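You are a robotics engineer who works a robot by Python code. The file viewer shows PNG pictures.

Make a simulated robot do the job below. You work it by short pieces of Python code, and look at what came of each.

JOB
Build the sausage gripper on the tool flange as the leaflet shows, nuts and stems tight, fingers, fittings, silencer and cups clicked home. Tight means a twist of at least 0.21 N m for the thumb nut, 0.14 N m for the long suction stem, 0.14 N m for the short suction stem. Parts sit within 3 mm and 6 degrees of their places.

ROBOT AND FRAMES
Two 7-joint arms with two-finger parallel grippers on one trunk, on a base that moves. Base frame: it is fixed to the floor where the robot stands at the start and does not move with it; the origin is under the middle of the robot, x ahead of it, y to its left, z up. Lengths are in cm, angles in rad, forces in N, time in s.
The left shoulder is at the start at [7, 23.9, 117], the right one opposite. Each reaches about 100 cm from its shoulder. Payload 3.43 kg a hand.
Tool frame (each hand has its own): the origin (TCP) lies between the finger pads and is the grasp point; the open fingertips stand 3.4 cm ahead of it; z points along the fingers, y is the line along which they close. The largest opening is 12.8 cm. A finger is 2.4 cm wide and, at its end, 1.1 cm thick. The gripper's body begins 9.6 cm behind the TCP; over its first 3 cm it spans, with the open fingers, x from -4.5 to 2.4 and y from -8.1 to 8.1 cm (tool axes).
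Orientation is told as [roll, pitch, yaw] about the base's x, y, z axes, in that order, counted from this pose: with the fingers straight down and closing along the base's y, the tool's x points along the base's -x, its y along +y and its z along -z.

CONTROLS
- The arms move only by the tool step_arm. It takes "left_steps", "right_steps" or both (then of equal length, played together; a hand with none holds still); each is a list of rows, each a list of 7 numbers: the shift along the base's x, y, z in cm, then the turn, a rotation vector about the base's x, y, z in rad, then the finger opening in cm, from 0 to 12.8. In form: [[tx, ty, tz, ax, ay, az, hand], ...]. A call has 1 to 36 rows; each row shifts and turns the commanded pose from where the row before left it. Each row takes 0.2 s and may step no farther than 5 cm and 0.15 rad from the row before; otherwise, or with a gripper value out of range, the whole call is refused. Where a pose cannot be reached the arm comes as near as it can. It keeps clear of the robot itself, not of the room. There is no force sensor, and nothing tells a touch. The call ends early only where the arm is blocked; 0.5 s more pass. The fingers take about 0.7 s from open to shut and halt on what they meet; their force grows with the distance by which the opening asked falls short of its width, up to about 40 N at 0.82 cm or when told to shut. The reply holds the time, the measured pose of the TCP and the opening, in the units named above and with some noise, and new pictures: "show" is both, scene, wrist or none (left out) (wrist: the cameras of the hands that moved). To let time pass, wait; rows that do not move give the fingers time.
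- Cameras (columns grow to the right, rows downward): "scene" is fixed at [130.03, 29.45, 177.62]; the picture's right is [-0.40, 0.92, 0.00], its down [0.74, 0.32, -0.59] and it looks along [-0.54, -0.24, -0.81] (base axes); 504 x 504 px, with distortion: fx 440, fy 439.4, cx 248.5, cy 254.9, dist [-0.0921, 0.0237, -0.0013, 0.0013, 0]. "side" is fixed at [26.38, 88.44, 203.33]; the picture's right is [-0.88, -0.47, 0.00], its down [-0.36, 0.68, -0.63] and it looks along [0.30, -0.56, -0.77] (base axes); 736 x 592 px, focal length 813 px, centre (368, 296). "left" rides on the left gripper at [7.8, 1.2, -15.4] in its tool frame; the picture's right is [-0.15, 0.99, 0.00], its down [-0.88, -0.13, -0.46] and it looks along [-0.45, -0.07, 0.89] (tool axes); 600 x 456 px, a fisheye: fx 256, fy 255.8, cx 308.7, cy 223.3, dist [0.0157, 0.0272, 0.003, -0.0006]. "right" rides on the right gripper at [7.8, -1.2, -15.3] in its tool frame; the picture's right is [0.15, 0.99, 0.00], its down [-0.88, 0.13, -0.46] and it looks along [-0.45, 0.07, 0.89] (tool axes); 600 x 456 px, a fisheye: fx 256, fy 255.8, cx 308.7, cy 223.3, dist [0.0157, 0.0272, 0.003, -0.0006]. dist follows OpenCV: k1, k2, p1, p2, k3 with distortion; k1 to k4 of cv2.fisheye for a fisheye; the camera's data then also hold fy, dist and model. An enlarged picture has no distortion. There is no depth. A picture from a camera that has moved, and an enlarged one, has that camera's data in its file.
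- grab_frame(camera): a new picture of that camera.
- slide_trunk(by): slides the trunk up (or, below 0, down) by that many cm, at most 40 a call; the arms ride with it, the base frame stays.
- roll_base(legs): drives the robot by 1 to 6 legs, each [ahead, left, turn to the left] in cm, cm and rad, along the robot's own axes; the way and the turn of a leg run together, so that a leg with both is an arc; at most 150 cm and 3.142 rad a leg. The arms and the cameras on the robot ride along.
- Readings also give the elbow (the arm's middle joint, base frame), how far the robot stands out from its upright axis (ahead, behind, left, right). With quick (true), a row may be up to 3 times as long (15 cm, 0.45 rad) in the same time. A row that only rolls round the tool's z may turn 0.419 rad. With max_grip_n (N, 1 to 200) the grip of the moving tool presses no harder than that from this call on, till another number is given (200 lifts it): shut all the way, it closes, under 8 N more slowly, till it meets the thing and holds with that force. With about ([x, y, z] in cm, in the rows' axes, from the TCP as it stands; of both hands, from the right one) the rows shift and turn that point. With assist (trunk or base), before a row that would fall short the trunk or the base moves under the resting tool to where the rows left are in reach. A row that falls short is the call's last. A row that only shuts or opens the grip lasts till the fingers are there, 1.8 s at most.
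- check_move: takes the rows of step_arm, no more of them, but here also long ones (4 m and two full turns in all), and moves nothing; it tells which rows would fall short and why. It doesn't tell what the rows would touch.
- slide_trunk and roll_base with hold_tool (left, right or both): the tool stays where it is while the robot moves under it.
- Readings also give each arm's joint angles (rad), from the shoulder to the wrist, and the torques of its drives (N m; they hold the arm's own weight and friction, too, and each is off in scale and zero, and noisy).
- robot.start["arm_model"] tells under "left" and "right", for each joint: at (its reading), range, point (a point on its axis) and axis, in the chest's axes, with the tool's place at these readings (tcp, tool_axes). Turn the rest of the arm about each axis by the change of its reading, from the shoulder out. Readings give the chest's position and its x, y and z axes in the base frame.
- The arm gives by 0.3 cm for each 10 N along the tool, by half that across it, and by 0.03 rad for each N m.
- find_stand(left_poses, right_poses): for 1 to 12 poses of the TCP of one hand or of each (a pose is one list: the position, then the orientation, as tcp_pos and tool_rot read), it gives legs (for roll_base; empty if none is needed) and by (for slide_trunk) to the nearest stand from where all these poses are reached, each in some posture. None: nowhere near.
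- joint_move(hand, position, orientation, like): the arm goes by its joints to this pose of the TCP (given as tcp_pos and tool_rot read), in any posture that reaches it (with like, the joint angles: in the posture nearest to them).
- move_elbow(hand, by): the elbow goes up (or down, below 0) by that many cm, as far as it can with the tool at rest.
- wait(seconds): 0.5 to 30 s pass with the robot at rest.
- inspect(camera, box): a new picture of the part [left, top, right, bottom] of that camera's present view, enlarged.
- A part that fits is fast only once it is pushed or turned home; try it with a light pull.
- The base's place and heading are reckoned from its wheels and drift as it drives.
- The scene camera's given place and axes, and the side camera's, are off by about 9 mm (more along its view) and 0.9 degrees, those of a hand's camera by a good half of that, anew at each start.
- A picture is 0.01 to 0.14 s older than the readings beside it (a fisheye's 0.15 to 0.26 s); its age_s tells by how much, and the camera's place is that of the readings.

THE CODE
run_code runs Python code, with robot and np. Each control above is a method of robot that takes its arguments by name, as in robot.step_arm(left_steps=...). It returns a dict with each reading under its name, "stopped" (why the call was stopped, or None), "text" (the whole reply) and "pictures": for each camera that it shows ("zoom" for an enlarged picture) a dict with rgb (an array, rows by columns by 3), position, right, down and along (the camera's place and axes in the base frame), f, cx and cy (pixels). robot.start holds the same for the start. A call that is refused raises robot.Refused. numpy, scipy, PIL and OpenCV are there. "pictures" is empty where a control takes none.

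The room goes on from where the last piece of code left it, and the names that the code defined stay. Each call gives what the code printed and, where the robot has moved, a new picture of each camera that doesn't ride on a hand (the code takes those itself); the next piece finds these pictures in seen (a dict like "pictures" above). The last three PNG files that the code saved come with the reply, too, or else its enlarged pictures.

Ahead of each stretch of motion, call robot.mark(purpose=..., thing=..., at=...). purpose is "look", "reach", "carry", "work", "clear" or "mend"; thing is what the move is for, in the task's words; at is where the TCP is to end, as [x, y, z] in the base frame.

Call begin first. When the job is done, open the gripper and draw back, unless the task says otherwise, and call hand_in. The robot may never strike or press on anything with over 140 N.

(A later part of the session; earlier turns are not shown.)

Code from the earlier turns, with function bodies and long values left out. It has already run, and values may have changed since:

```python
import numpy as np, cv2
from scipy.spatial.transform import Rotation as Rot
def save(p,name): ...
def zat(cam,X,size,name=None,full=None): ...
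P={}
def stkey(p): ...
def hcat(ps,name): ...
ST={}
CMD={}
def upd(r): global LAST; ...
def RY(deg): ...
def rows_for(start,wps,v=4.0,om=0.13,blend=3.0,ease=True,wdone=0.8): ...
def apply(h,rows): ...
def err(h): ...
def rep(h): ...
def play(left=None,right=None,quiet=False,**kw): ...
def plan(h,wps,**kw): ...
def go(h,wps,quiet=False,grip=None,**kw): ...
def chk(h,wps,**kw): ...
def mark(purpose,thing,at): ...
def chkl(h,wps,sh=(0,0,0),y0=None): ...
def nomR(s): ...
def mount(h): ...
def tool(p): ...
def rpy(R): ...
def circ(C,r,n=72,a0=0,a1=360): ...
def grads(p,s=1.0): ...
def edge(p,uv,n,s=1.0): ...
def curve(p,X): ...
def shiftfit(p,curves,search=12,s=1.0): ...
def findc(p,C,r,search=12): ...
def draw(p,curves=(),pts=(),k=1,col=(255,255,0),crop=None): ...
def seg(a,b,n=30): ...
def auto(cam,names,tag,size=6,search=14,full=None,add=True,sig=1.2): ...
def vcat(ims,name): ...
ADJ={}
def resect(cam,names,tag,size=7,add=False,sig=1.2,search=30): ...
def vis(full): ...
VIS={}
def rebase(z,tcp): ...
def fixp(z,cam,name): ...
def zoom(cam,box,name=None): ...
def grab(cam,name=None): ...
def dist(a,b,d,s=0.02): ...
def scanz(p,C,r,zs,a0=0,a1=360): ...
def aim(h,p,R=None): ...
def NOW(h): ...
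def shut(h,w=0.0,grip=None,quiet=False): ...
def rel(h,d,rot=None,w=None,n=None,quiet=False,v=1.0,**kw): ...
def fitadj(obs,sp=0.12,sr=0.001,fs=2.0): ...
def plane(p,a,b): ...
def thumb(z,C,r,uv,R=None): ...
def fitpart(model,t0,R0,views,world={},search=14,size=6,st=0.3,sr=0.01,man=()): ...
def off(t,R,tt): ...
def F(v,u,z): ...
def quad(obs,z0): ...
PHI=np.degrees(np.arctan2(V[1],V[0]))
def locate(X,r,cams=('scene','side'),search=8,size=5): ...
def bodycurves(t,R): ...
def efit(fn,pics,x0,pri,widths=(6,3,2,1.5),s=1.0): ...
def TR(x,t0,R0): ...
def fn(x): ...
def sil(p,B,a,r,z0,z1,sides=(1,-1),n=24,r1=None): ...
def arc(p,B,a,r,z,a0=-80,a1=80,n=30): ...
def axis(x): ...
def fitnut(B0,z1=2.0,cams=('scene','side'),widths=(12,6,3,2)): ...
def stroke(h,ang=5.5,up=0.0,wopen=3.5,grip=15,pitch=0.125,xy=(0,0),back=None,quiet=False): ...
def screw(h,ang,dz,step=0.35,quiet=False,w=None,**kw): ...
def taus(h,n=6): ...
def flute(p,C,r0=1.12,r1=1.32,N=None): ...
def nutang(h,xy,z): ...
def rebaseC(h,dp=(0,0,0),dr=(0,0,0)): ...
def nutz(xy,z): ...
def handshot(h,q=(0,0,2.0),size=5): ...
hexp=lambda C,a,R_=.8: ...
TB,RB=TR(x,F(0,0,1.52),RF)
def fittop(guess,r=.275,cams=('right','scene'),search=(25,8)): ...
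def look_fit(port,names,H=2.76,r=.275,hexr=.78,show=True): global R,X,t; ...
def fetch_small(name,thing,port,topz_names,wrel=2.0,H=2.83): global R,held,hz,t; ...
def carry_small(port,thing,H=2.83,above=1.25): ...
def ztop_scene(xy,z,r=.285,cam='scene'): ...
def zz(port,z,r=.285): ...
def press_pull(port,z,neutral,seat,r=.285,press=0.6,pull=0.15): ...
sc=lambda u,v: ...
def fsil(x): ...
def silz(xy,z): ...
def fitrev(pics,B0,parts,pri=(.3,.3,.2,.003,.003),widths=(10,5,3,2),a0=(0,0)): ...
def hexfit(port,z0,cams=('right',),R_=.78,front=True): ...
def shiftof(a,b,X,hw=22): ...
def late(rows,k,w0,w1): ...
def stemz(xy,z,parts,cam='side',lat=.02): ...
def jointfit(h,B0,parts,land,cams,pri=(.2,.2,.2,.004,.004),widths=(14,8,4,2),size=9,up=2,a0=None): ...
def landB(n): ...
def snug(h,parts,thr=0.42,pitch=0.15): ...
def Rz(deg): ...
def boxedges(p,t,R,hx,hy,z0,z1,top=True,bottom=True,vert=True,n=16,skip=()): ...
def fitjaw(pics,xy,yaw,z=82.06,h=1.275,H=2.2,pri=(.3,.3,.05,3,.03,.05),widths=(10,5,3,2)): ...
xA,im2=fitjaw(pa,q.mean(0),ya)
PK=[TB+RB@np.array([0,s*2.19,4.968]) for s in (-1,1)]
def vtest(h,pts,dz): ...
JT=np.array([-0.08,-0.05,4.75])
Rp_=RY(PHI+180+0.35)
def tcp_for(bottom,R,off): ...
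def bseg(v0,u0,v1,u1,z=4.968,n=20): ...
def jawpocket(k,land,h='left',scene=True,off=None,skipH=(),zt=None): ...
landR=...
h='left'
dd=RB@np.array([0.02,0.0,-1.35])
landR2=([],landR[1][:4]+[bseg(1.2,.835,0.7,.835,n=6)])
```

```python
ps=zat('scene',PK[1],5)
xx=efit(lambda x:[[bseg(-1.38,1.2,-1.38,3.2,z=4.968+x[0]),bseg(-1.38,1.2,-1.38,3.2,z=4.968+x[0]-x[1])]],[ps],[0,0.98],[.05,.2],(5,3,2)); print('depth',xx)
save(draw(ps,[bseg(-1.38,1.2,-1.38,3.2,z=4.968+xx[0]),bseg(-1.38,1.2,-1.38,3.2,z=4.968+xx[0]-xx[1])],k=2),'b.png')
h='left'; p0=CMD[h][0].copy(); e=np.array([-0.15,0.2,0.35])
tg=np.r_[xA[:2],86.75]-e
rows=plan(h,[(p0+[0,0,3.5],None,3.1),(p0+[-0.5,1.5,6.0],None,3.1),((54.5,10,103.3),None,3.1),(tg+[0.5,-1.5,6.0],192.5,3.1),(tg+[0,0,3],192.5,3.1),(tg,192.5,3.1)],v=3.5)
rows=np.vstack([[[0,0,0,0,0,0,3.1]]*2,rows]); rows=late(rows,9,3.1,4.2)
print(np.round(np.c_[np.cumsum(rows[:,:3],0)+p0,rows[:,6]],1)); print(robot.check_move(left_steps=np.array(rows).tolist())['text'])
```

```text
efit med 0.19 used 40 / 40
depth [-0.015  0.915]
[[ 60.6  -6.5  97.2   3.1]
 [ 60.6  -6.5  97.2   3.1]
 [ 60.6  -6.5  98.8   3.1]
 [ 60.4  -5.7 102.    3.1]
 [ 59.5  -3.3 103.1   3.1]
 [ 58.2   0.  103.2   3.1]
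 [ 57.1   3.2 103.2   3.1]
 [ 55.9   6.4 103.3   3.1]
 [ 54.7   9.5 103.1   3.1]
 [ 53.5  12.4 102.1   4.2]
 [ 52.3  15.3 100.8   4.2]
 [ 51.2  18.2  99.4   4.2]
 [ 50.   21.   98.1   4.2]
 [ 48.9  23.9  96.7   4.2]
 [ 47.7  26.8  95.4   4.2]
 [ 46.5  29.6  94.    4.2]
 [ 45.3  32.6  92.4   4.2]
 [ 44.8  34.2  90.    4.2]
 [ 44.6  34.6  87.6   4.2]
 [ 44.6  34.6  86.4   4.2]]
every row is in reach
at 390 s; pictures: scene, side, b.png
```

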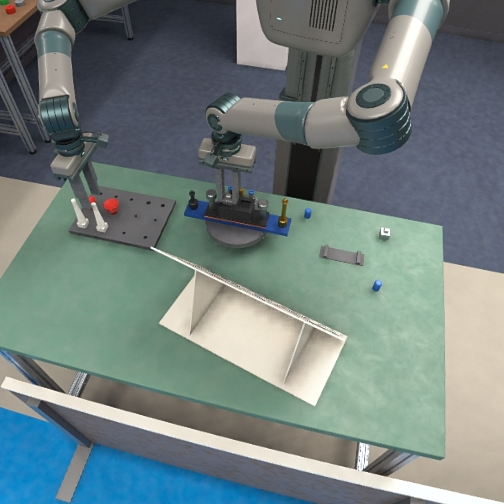

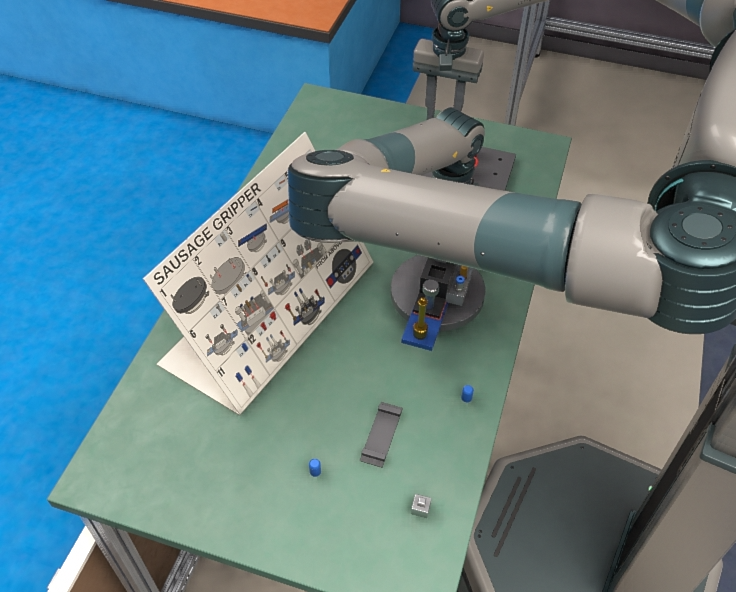

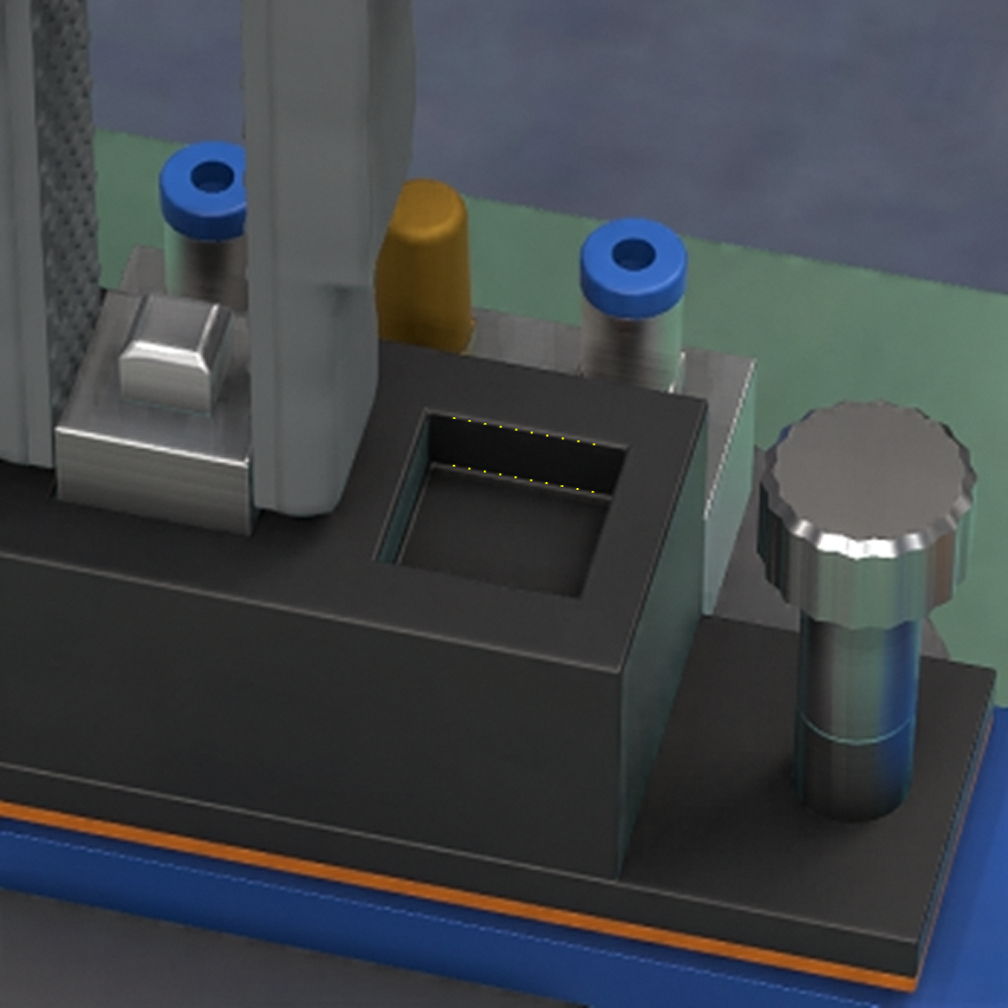

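```python
h='left'
rows[0,2]+=0.15; rows[2,2]-=0.15
mark('clear','jaw',p0+[0,0,6])
mark('reach','jaw',tg)
r=play(left=rows)
fl=grab('left'); t,R=tool(fl); pl=zat('left',np.r_[xA[:2],83.8],6,None,fl)
xA2,im1=fitjaw([pl],xA[:2],xA[3],H=2.08,pri=(.3,.3,.1,3,.003,.02),widths=(18,10,4,2)); print(t,'in tool',R.T@(xA2[:3]-t))
hcat(im1+[zat('scene',PK[0]+[0,1,1],8)],'a.png')
```

```text
left p [44.37 35.13 86.74] rpy [ 0.002 -0.001] -167.65 w 4.2 | err [-0.264  0.522  0.34 ] [-2.168  0.546 -2.573] | q [ 1.09  1.16 -2.13  2.27 -2.48  1.02  1.66] tau [11.03  8.37  3.09  4.61 -0.14  0.    0.16]
efit med 0.24 used 56 / 84
jaw [44.452 34.784 82.096 12.651  1.275  2.08 ]
[44.37 35.13 86.74] in tool [0.009 0.343 4.645]
at 395 s; pictures: scene, side, a.png
```

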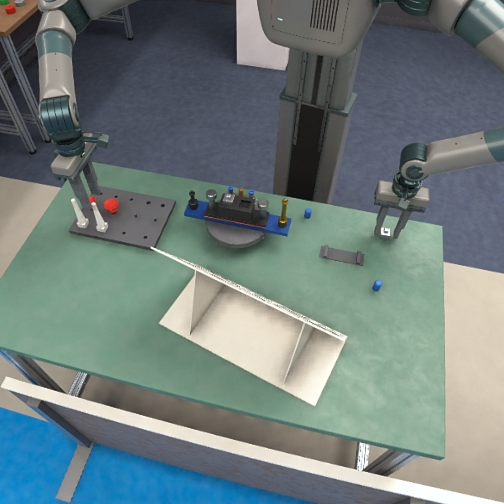

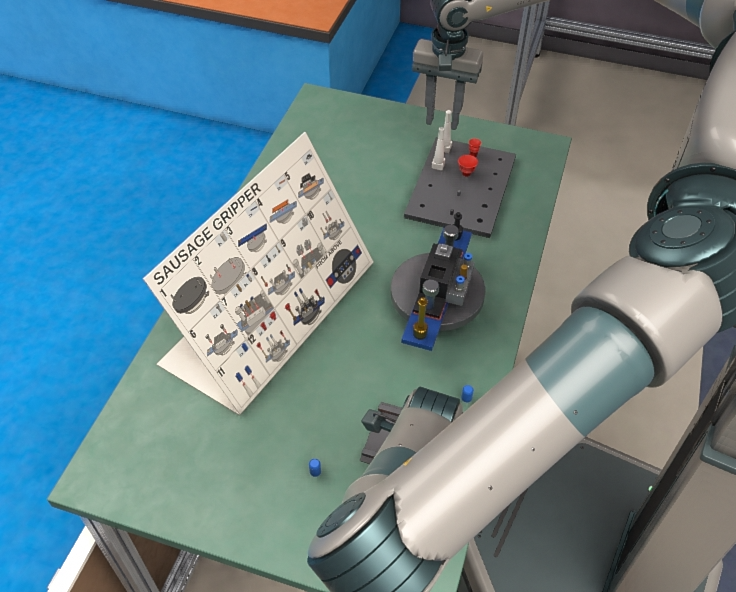

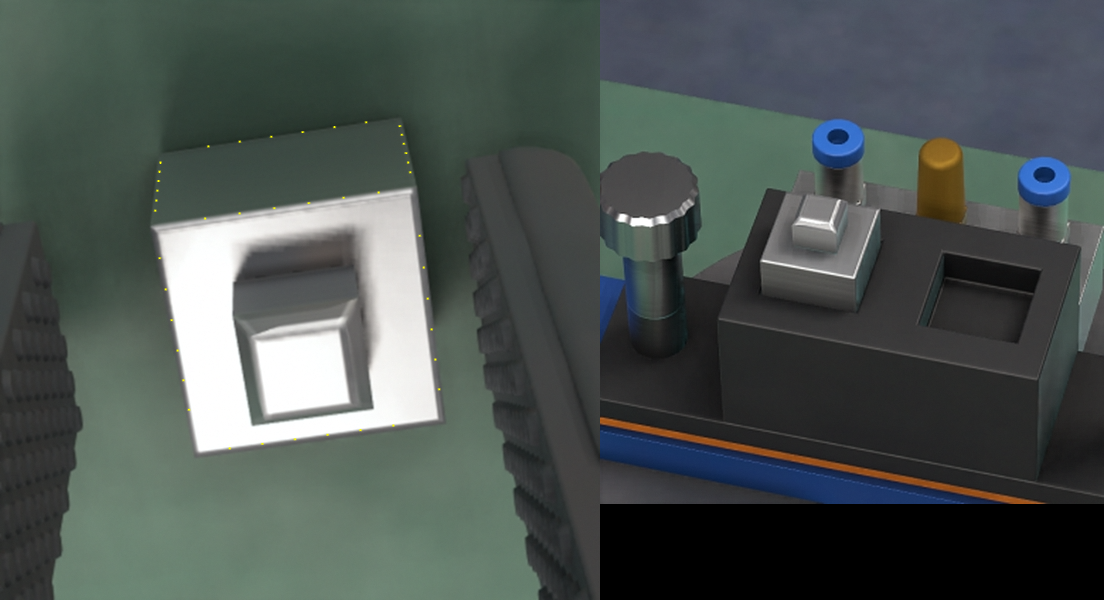

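```python
h='left'
dy=CMD[h][1]@np.array([0.05,0.33,0])
mark('reach','jaw',CMD[h][0]+dy)
r=play(left=[np.r_[dy,0,0,0,4.2],np.r_[0,0,0,0,0,0,4.2],np.r_[0,0,0,0,0,0,0]],max_grip_n=15)
fl=grab('left'); t,R=tool(fl); pl=zat('left',t+R@np.array([0,0,3.0]),6,None,fl)
c=t+R@np.array([-0.03,-0.05,4.68])
xA3,im1=fitjaw([pl],c,12.3,z=c[2],H=2.08,pri=(.3,.3,.1,3,.003,.02),widths=(16,8,4,2)); JT=R.T@(xA3[:3]-t); print(t,'in tool',JT)
hcat(im1,'b.png')
if abs(ST[h]['w']-2.54)<0.12:
    p0=CMD[h][0].copy(); e=np.array([-0.17,0.2,0.47])
    tg=tcp_for(PK[1]+[0,0,0.6],Rp_,JT)-e
    mark('carry','jaw',tg)
    rows=plan(h,[(p0+[0.2,-0.5,3.5],None,None),((53.5,13,104.3),PHI+181,None),(tg+[-0.8,2.0,5],Rp_,None),(tg+[0,0,2.5],Rp_,None),(tg,Rp_,None)],v=3.5)
    print(np.round(np.cumsum(rows[:,:3],0)+p0,1)); print(robot.check_move(left_steps=np.array(rows).tolist())['text'])
```

```text
left p [44.56 34.62 86.67] rpy [0.001 0.001] -167.65 w 2.53 | err [-0.194  0.324  0.27 ] [-0.761 -1.192 -2.574] | q [ 1.09  1.15 -2.13  2.27 -2.48  1.03  1.66] tau [10.37  8.53  3.67  4.11 -0.16 -0.18  0.12]
efit med 0.26 used 44 / 84
jaw [44.466 34.602 82.033 12.196  1.275  2.091]
[44.56 34.62 86.67] in tool [-0.101 -0.006  4.637]
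[[ 44.9  34.1  88.1]
 [ 45.4  32.6  90.6]
 [ 46.6  29.8  92.6]
 [ 47.7  27.2  94.5]
 [ 48.8  24.5  96.4]
 [ 49.9  21.8  98.2]
 [ 51.   19.1 100.1]
 [ 52.1  16.4 101.9]
 [ 53.2  13.7 103.6]
 [ 54.5  10.7 104.2]
 [ 55.8   7.5 104.1]
 [ 57.2   4.4 104. ]
 [ 58.6   1.  103.7]
 [ 59.6  -1.4 102.3]
 [ 59.9  -2.1 100. ]
 [ 59.9  -2.1  98.8]]
every row is in reach
at 398 s; pictures: scene, side, b.png
```

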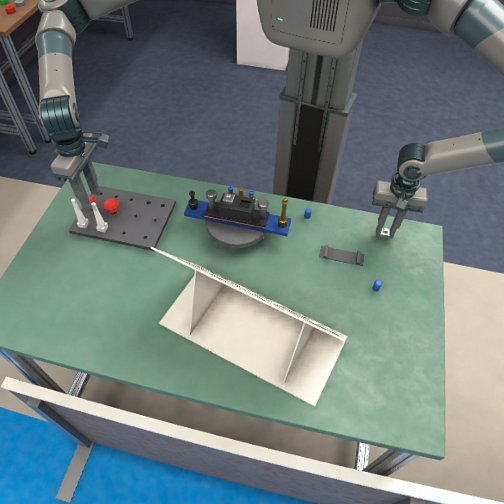

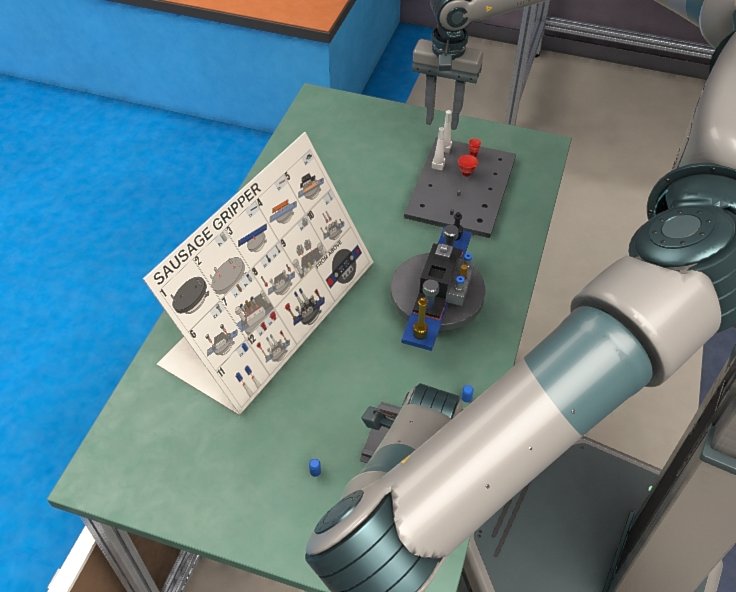

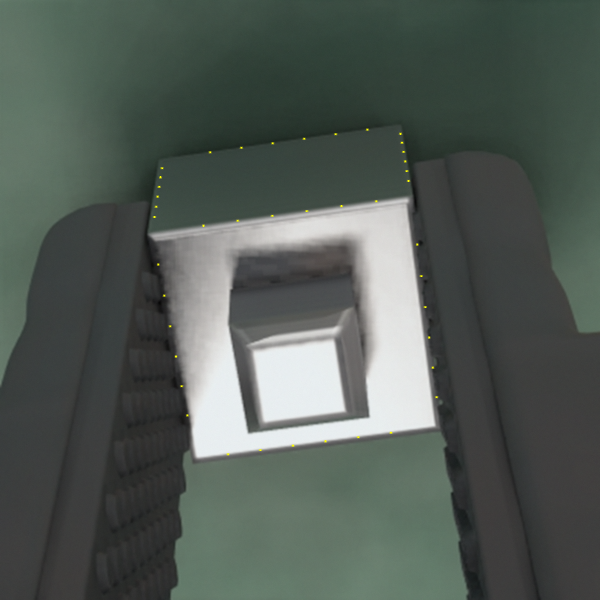

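```python
r=play(left=rows)
landL=([bseg(1.3,3.55,1.05,3.55,n=4),bseg(1.3,.835,1.05,.835,n=4)],
       [bseg(2.47,-4.1,2.47,4.1,n=30),bseg(2.3,4.365,0.6,4.365,n=10),bseg(2.2,-4.365,-2.2,-4.365),bseg(1.38,-1.0,1.38,-3.4)])
JT[1]=-0.03
x,d=jawpocket(1,landL)
```

```text
left p [59.63 -1.64 99.13] rpy [-0.002 -0.005] -169.71 w 2.53 | err [-0.279  0.489  0.315] [ 1.07   5.278 -1.715] | q [ 1.34  0.24 -1.82  1.96 -1.9   1.39  1.95] tau [23.02  0.54  7.38  1.42 -0.38 -0.37  0.09]
efit med 0.43 used 258 / 288
 vision tcp [59.718 -1.757 99.167] rpy [-4.64  -4.934] -169.7 | -cmd [-0.19   0.372  0.352] [ 3.678  5.687 -1.556] | -read [ 0.088 -0.117  0.037] | -cam [ 0.088 -0.117  0.037]
jaw bottom - pocket mouth (v,u,z) [0.046 0.213 0.605] yaw diff 0.25904765440981237 tilt [ 0.001 -0.001] in tool [-0.042 -0.027  4.515] tcp vis [59.718 -1.757 99.167] adj [ 0.112 -0.051 -0.072  0.     0.    -0.002]
at 403 s; pictures: scene, side, a.png
```

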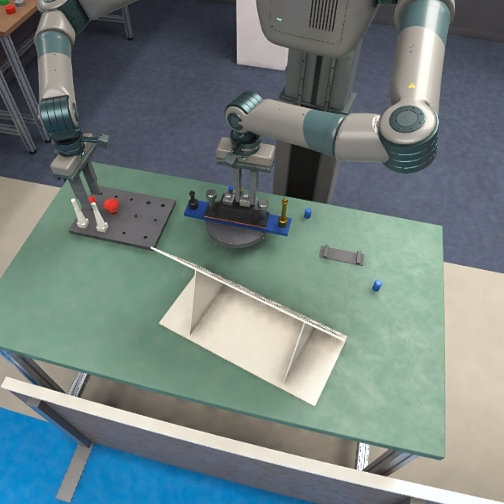

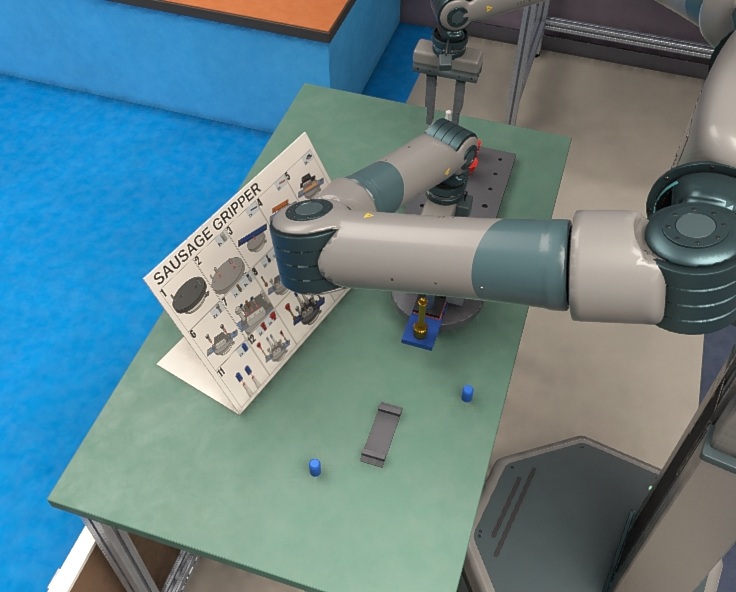

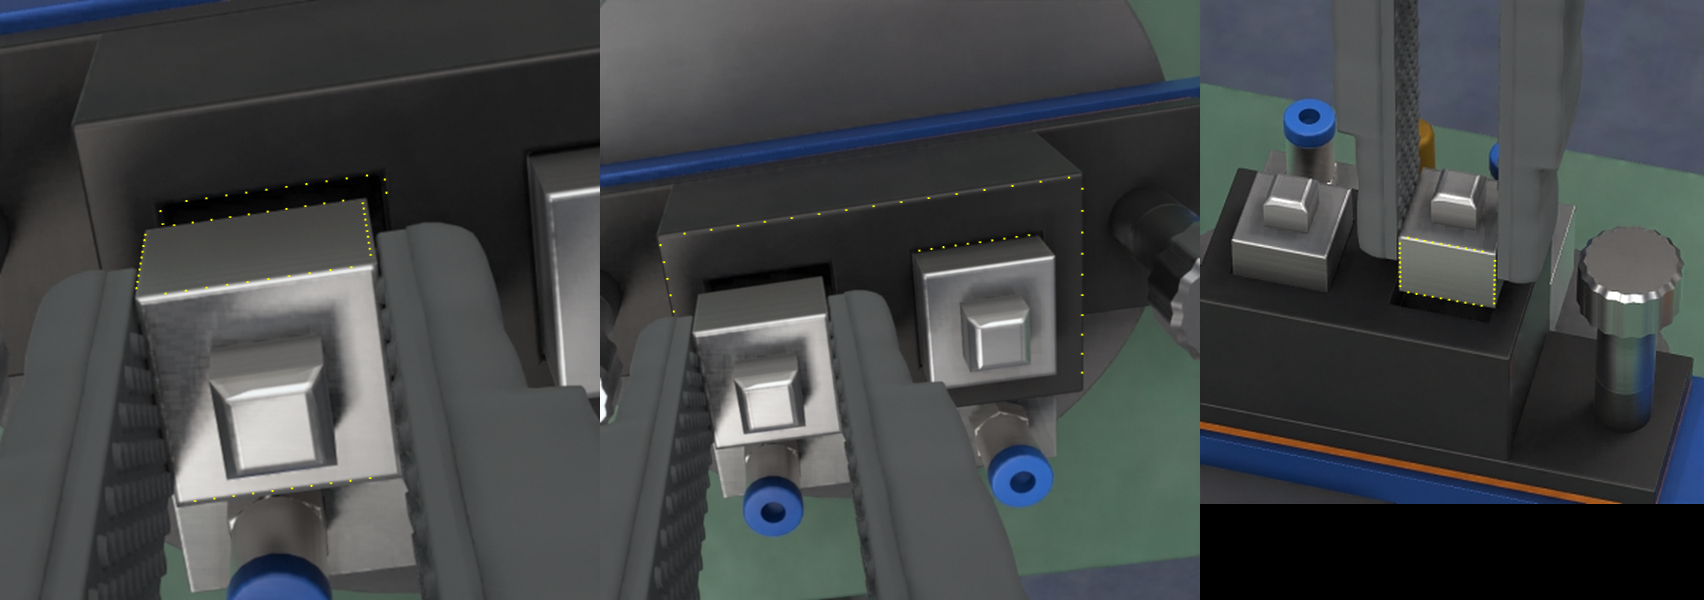

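```python
h='left'; dd=RB@np.array([-0.03,-0.17,-0.38])
mark('carry','jaw',CMD[h][0]+dd)
rel(h,dd,n=2)
landL=([],landL[1])
x,d=jawpocket(1,landL)
```

```text
left p [59.6  -1.95 98.72] rpy [ 0.002 -0.005] -169.77 w 2.53 | err [-0.309  0.352  0.285] [-2.863  4.561 -2.705] | q [ 1.33  0.24 -1.82  1.96 -1.9   1.38  1.95] tau [23.76  0.28  6.93  2.57 -0.21 -0.04  0.13]
efit med 0.5 used 259 / 280
 vision tcp [59.697 -1.989 98.882] rpy [ 0.246 -5.467] -169.64 | -cmd [-0.213  0.312  0.446] [-1.226  5.334 -0.563] | -read [ 0.097 -0.039  0.162] | -cam [ 0.097 -0.039  0.162]
jaw bottom - pocket mouth (v,u,z) [-0.027 -0.02   0.287] yaw diff 0.28082959046469647 tilt [0.    0.001] in tool [-0.05  -0.04   4.547] tcp vis [59.697 -1.989 98.882] adj [ 0.036 -0.007 -0.188  0.     0.    -0.002]
at 405 s; pictures: scene, side, a.png
```

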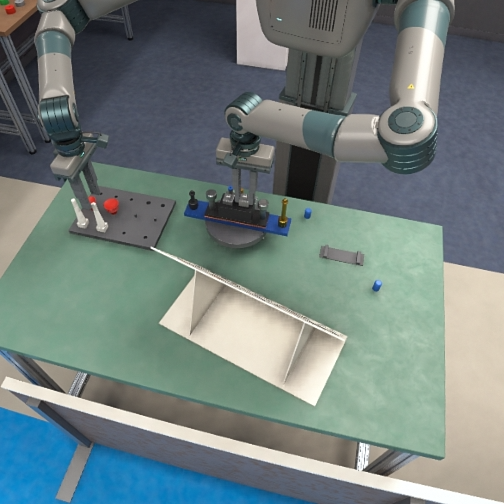

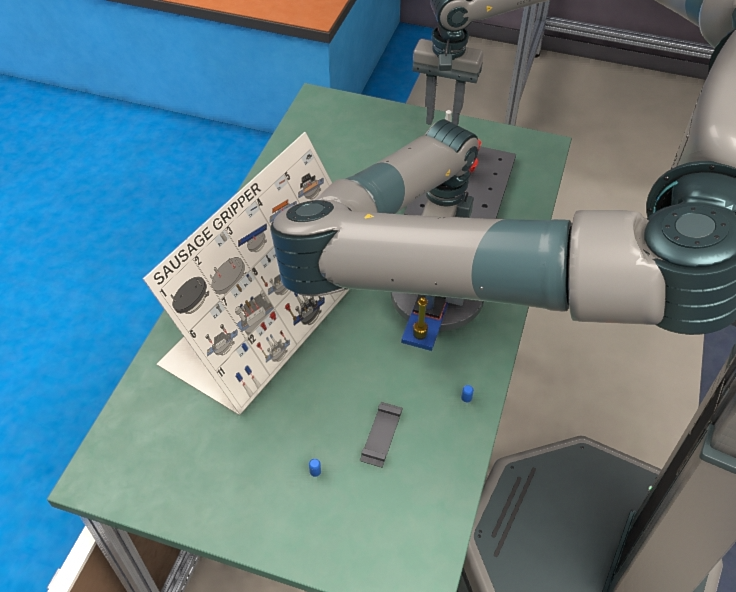

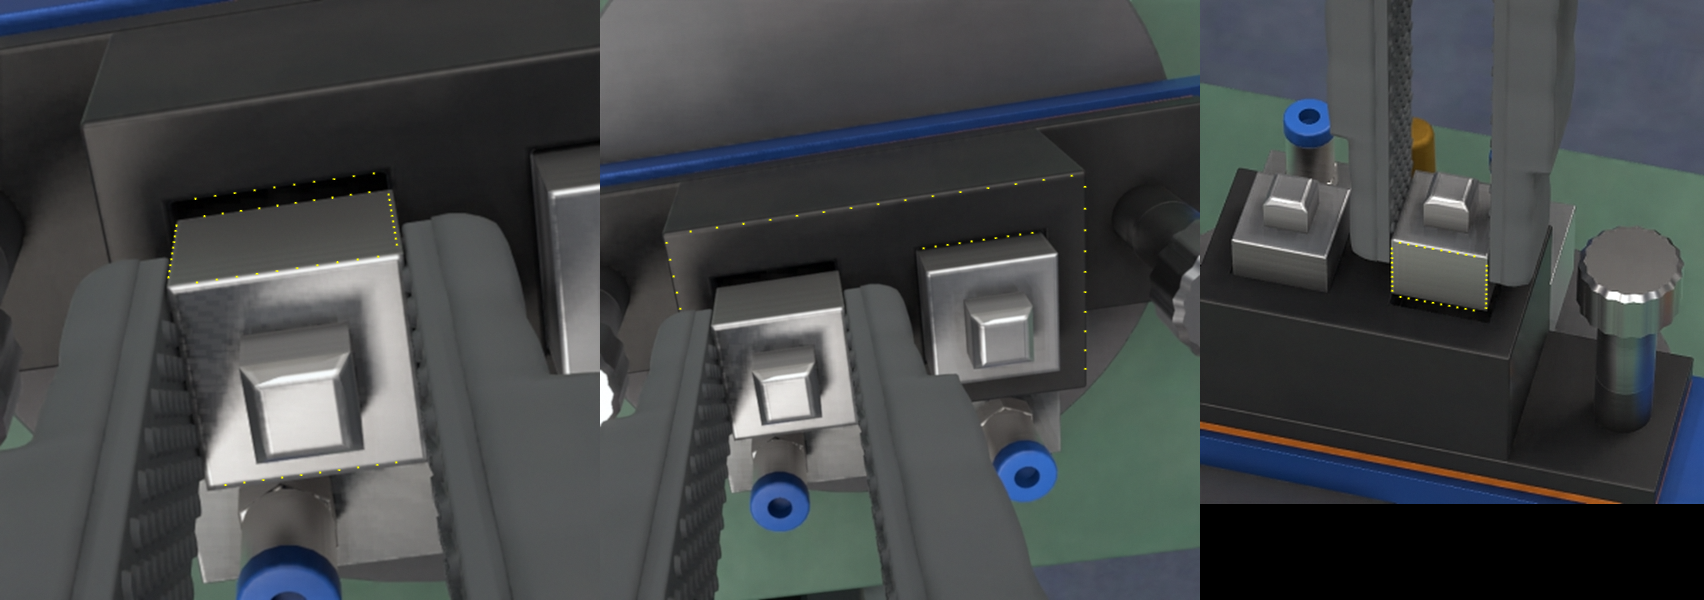

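```python
h='left'; dd=RB@np.array([0.03,0.0,-1.3])
mark('carry','jaw',CMD[h][0]+dd)
rel(h,dd,n=4)
landL2=([],[landL[1][0],landL[1][2],landL[1][3]])
x,d=jawpocket(1,landL2,skipH=('B0','V0','V1'))
```

```text
left p [59.73 -1.96 97.65] rpy [-0.002 -0.005] -169.88 w 2.53 | err [-0.21   0.338  0.515] [ 1.078  5.276 -4.715] | q [ 1.32  0.24 -1.83  1.94 -1.92  1.38  1.94] tau [20.05 -0.32  6.01  2.1  -0.24 -0.85  0.12]
efit med 0.34 used 149 / 150
 vision tcp [59.8   -1.945 97.797] rpy [-1.781 -5.595] -169.82 | -cmd [-0.14   0.353  0.662] [ 0.754  5.823 -3.693] | -read [0.07  0.015 0.147] | -cam [0.07  0.015 0.147]
jaw bottom - pocket mouth (v,u,z) [ 0.111  0.005 -0.753] yaw diff 0.08584439316533476 tilt [ 0.001 -0.004] in tool [-0.021 -0.029  4.503] tcp vis [59.8   -1.945 97.797] adj [-0.007  0.005 -0.163  0.    -0.     0.001]
at 406 s; pictures: scene, side, a.png
```

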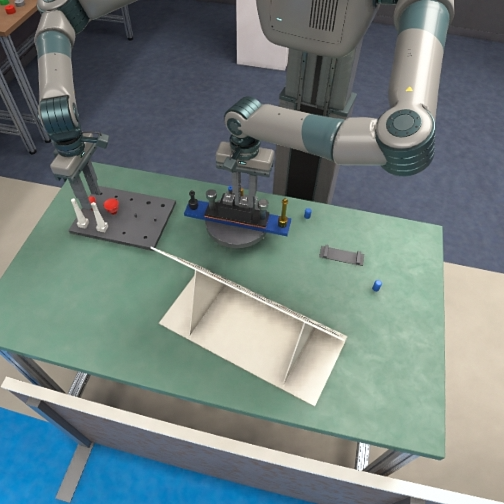

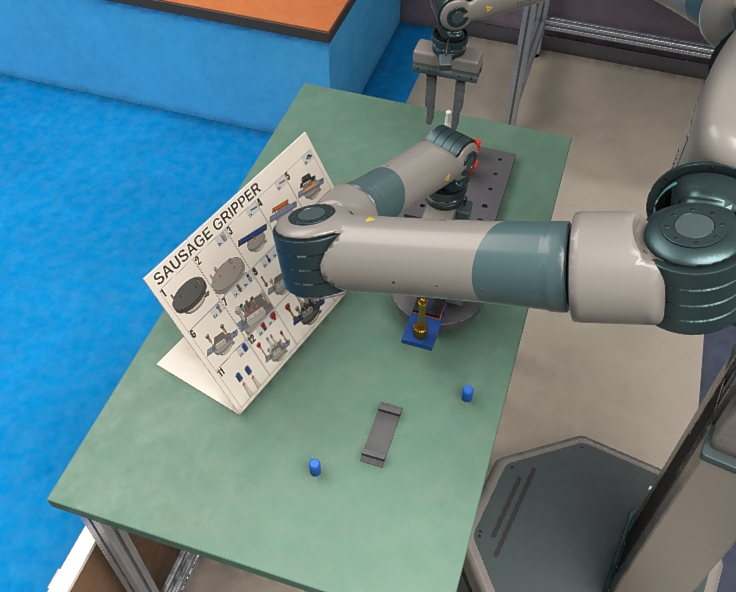

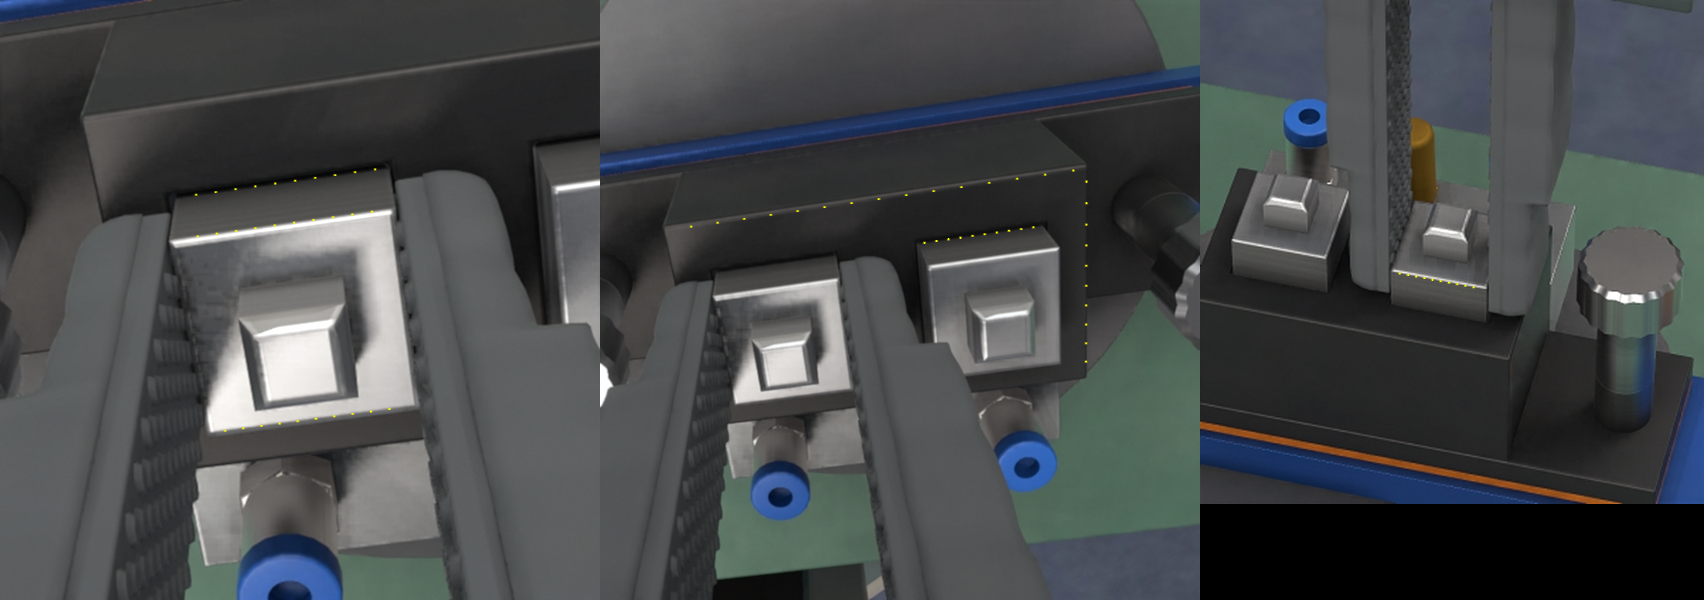

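```python
h='left'; p0=CMD[h][0].copy(); e=np.array([-0.15,0.35,0.3])
tg=np.r_[P['tipB'][:2],91.0]-e
rows=plan(h,[(p0+[0,0,3.6],None,3.05),(p0+[0.5,1.2,6.2],None,3.05),((61.5,10,103.3),None,3.05),(tg+[0,-2,3.0],PHI+180,3.05),(tg,PHI+180,3.05)],v=3.5)
rows=np.vstack([[[0,0,0.15,0,0,0,3.05],[0,0,0,0,0,0,3.05]],rows]); rows[2,2]-=0.15; rows=late(rows,9,3.05,3.5)
print(np.round(np.c_[np.cumsum(rows[:,:3],0)+p0,rows[:,6]],1)); t_=robot.check_move(left_steps=np.array(rows).tolist())['text']; print(t_)
if 'every row' in t_:
    mark('clear','jaw',tg); r=play(left=rows)
    a=zat('side',TB+[0,0,6],10); b=zat('scene',TB+[0,0,6],10); hcat([a,b],'a.png')
```

```text
[[ 59.9  -2.3  97.3   3. ]
 [ 59.9  -2.3  97.3   3. ]
 [ 59.9  -2.3  98.8   3. ]
 [ 60.2  -1.8 101.9   3. ]
 [ 60.6   0.3 103.2   3. ]
 [ 60.9   3.8 103.3   3. ]
 [ 61.2   7.1 103.3   3. ]
 [ 61.5  10.3 103.    3. ]
 [ 61.7  13.3 102.    3. ]
 [ 61.8  16.4 100.8   3.5]
 [ 61.9  19.4  99.6   3.5]
 [ 62.1  22.5  98.4   3.5]
 [ 62.2  25.5  97.3   3.5]
 [ 62.4  28.5  96.1   3.5]
 [ 62.5  31.6  94.9   3.5]
 [ 62.6  34.6  93.3   3.5]
 [ 62.7  36.   91.7   3.5]
 [ 62.7  36.6  90.7   3.5]]
every row is in reach
left p [62.45 36.89 91.08] rpy [-0.002 -0.005] -169.94 w 3.49 | err [-0.202  0.289  0.38 ] [1.097 5.272 0.393] | q [ 1.29  1.04 -1.96  1.93 -1.97  1.05  1.19] tau [17.18  5.43  5.83  1.4  -0.25 -0.07  0.1 ]
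at 411 s; pictures: scene, side, a.png
```

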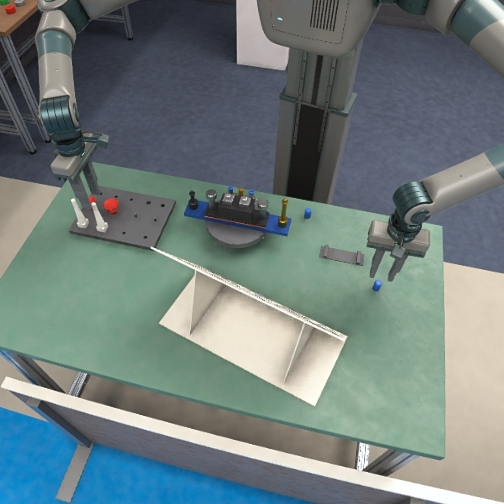

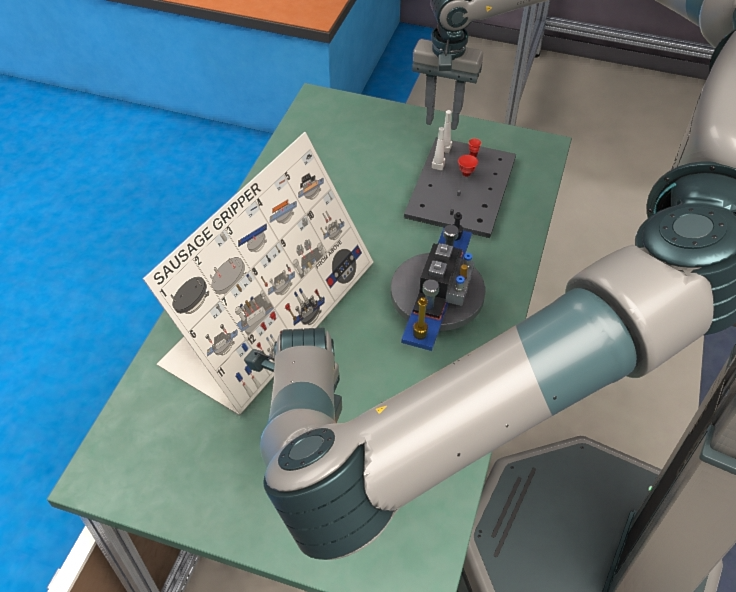

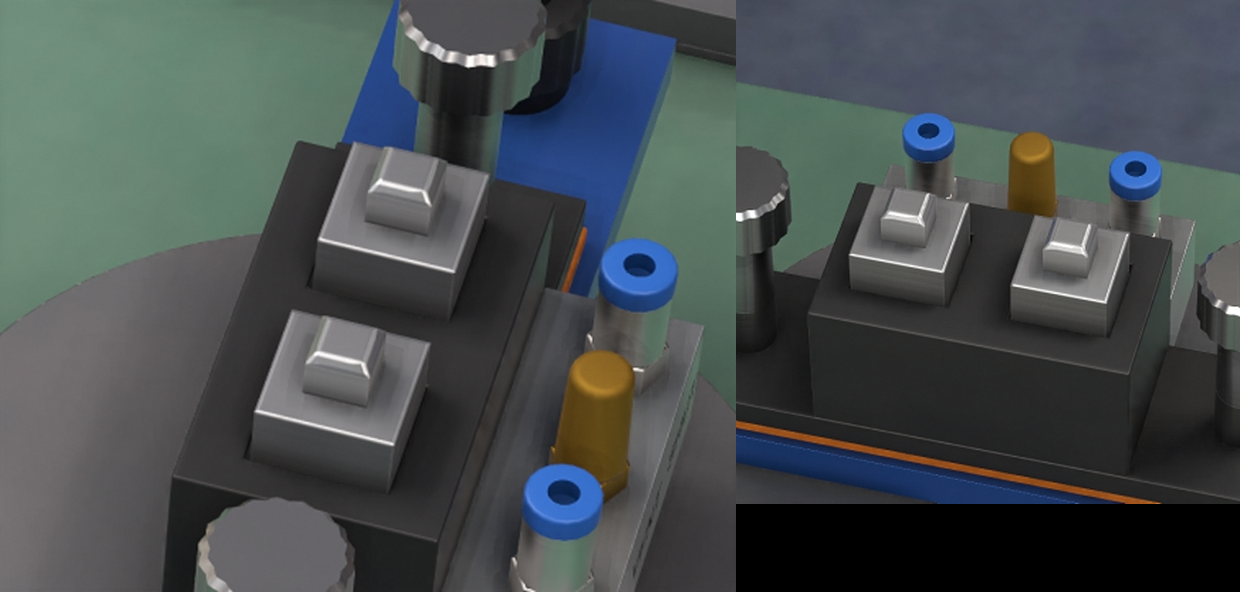

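```python
JW=[];ims=[]
for k in (0,1):
    pp=[zat('side',PK[k]+[0,0,1],5),zat('scene',PK[k]+[0,0,1],5)]
    def fn(x):
        out=[]
        for p in pp:
            E=boxedges(p,x[:3],Rz(x[3]),1.275,1.275,-1,0,n=24)
            out.append([E[n] for n in (('T0','T1','T2') if p['cam']=='side' else ('T0','T1','T3'))])
        return out
    x=efit(fn,pp,np.r_[PK[k]+[0,0,1.15],PHI],[.1,.1,.2,2],(8,4,2)); JW.append(x); print(k,x,RB.T@(x[:3]-PK[k]))
    ims+=[draw(p,c) for p,c in zip(pp,fn(x))]
hcat([cv2.resize(i,None,fx=.7,fy=.7) for i in ims],'a.png')
fr=grab('right')
a=zat('right',np.r_[P['fi1'][:2],85],9,None,fr); b=zat('side',np.r_[P['fi1'][:2],89],14); c=zat('scene',np.r_[(P['fi1'][:2]+P['fi2'][:2])/2,89],14)
hcat([a,b,c],'b.png'); save(fr['rgb'],'t.png')
```

```text
efit med 0.77 used 120 / 120
0 [60.383 -6.303 95.24   9.999] [-0.03  -0.048  1.185]
efit med 0.62 used 120 / 120
1 [59.609 -1.971 95.243 10.071] [-0.034 -0.027  1.195]
at 411 s; pictures: a.png, b.png, t.png
```

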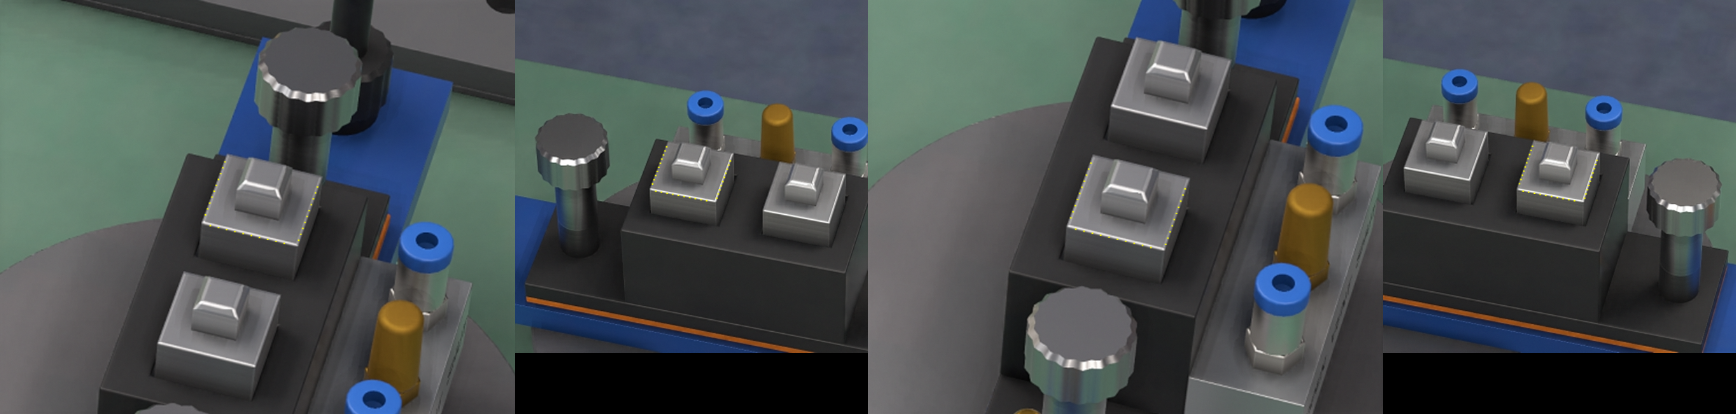

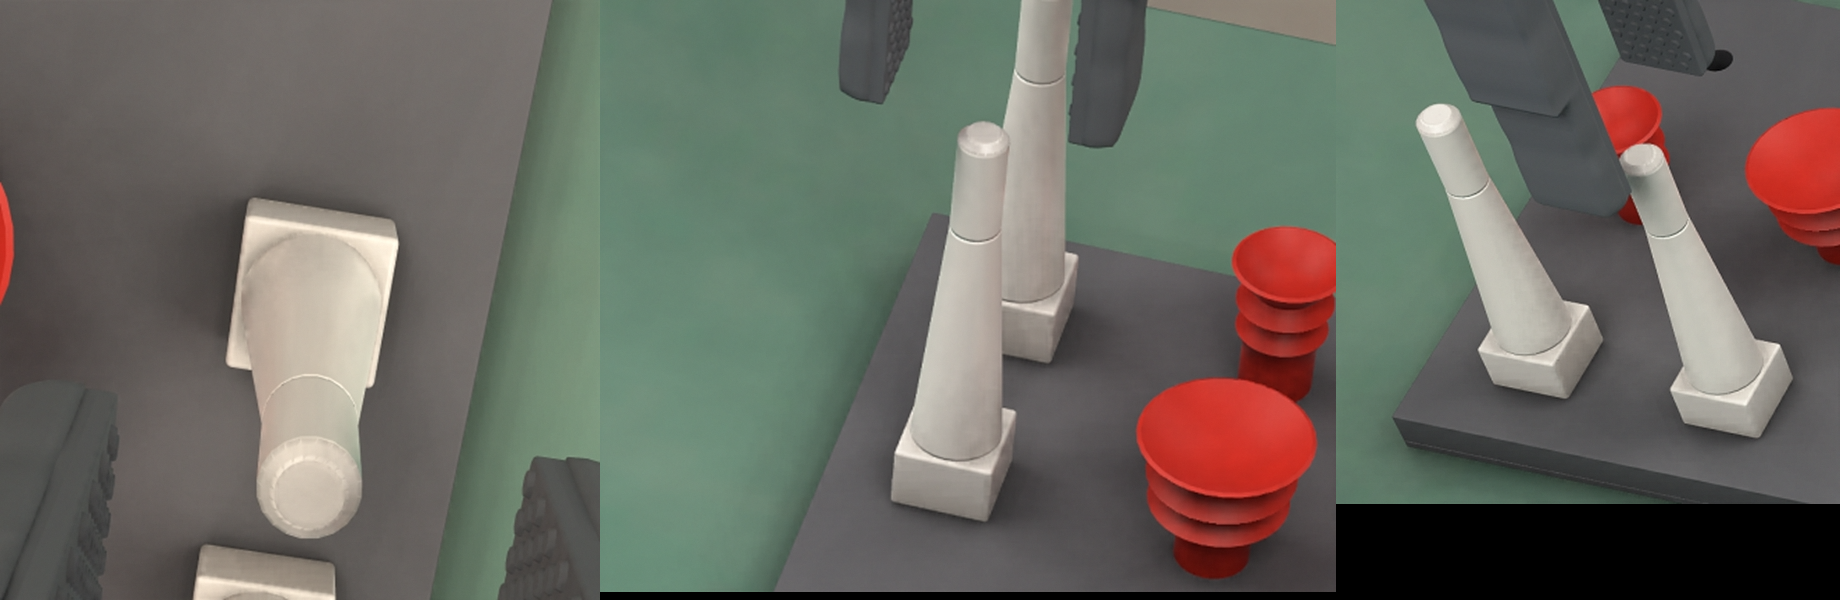

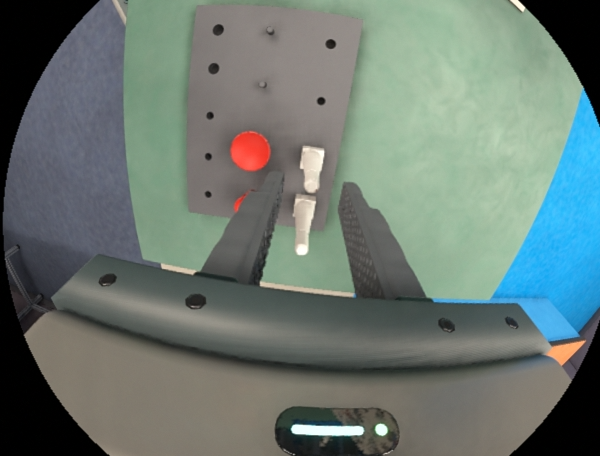

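```python
def fingercurves(p,t,R,hx,H,names,rt=0.625,zc=7.85,zt=10.2,top=True):
    E=boxedges(p,t,R,hx,hx,0,H,n=20); a=R[:,2]
    cs=[E[n] for n in names if n in E]
    if top: cs+=sil(p,t,a,rt,zc+0.3,zt-0.2,n=12)
    return cs
fr=grab('right')
pp=[zat('right',np.r_[P['fi1'][:2],86],9,None,fr),zat('side',np.r_[P['fi1'][:2],88.5],12),zat('scene',np.r_[P['fi1'][:2],88.5],12)]
for p in pp: print(p['cam'],list(boxedges(p,np.r_[P['fi1'][:2],83.37],Rz(PHI),1.3,1.3,0,1.6).keys()))
NM={'right':('B1','T1','T0','T2'),'side':('B1','T1','V1','V2','B2'),'scene':('B0','B1','T0','V0','V1','V2')}
def fn(x):
    pp[0]['adj']=np.r_[x[9:12],0,0,0]
    R=Rot.from_rotvec([x[4],x[5],0]).as_matrix()@Rz(x[3])
    return [fingercurves(p,x[:3],R,x[6],x[7],NM[p['cam']],rt=x[8],top=(p['cam']!='side')) for p in pp]
x=efit(fn,pp,np.r_[P['fi1'][:2],83.37,PHI,0,0,1.3,1.6,.625,0,0,0],[.3,.3,.1,3,.01,.01,.1,.2,.05,.12,.12,.12],(12,8,4,2)); print(x); XF1=x.copy()
hcat([draw(p,c) for p,c in zip(pp,fn(x))],'a.png')
```

```text
right ['T0', 'T1', 'B1', 'V1', 'T2', 'V2', 'T3']
side ['T0', 'T1', 'B1', 'V1', 'T2', 'B2', 'V2', 'T3', 'V3']
scene ['T0', 'B0', 'V0', 'T1', 'B1', 'V1', 'T2', 'V2', 'T3']
efit med 0.28 used 283 / 288
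[ 75.747 -38.875  83.477  10.061  -0.001   0.002   1.191   1.47    0.601  -0.183   0.171   0.132]
at 411 s; pictures: a.png
```

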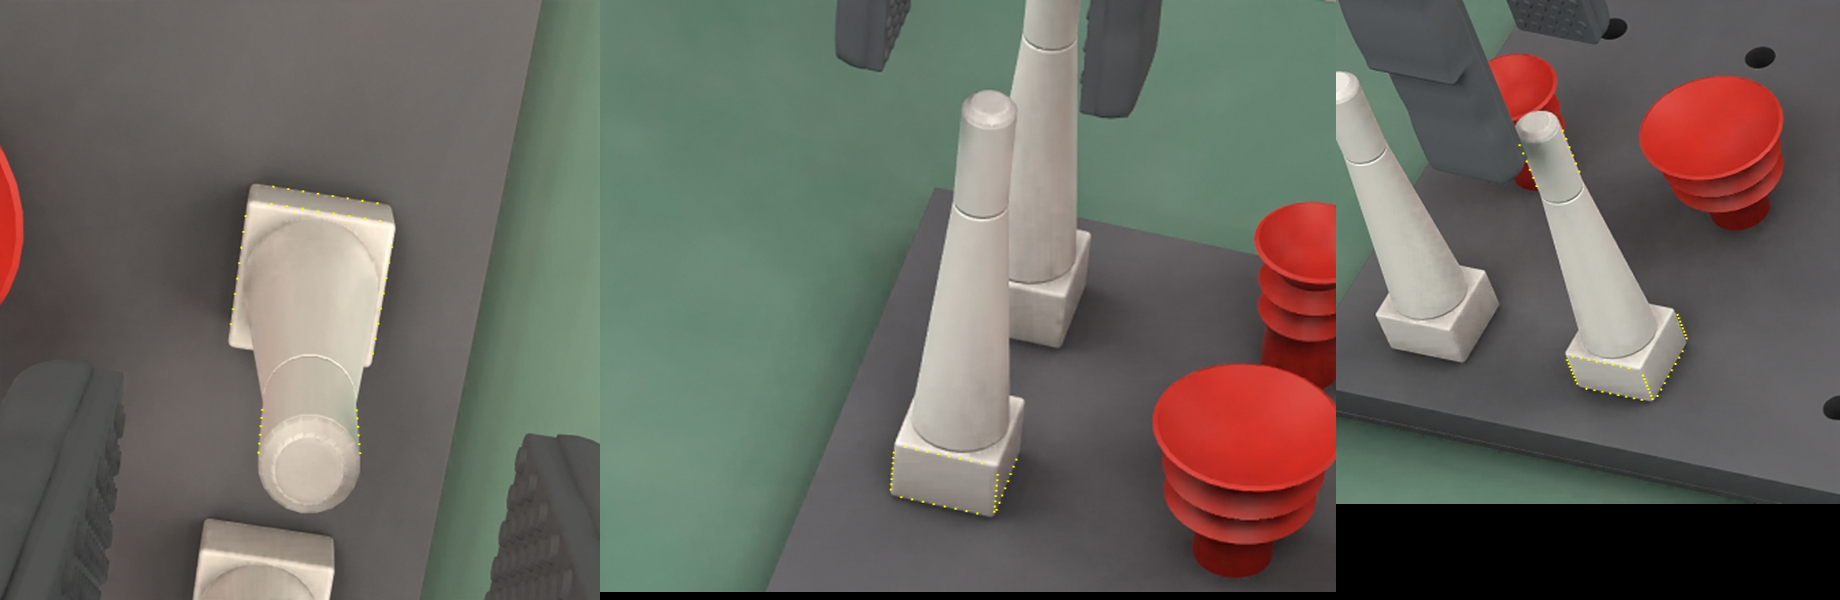

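```python
h='right'
fr['adj']=pp[0]['adj'].copy(); ADJ[h]=(stkey(fr),fr['adj']); vis(fr); tv,Rv=VIS[h]
g=np.r_[XF1[:2],83.45+0.3+3.4]
d=g-tv; print('d',d)
tg=CMD[h][0]+d
mark('reach','finger',tg)
r=go(h,[(np.r_[tg[:2],tg[2]+6],PHI-90,3.7),(tg,PHI-90,3.5)],v=2.5)
fr=grab('right'); t,R=tool(fr)
ph=zat('right',np.r_[XF1[:2],85.5],7,None,fr)
def fn(x):
    R=Rz(x[3]); return [fingercurves(ph,x[:3],R,1.195,1.48,('B1','T1','V1','V2'),top=False)]
x=efit(fn,[ph],XF1[:4],[.3,.3,.1,2],(16,8,4,2)); print(x,'in tool',R.T@(x[:3]-t))
hcat([draw(ph,fn(x)[0]),zat('side',np.r_[XF1[:2],85],8),zat('scene',np.r_[XF1[:2],85],8)],'a.png')
```

```text
vision tcp [ 75.814 -38.879  98.432] rpy [-6.396 -0.709] -79.87 | -cmd [ 0.053 -0.053 -0.168] [-1.818  6.173  1.645] | -read [-0.106 -0.259 -0.038] | -cam [-0.106 -0.259 -0.038]
d [ -0.067   0.004 -11.282]
right p [ 75.7  -38.71  87.15] rpy [-0.005  0.   ] -79.81 w 3.46 | err [ 0.006  0.112 -0.168] [-0.878  4.922  2.602] | q [ 1.01  0.84 -1.49  1.4  -1.89  1.18 -1.14] tau [21.78  5.23 10.53  0.68 -0.03  0.19  0.22]
efit med 0.21 used 64 / 64
[ 75.778 -38.667  83.396   9.962] in tool [0.022 0.105 3.754]
at 413 s; pictures: scene, side, a.png
```

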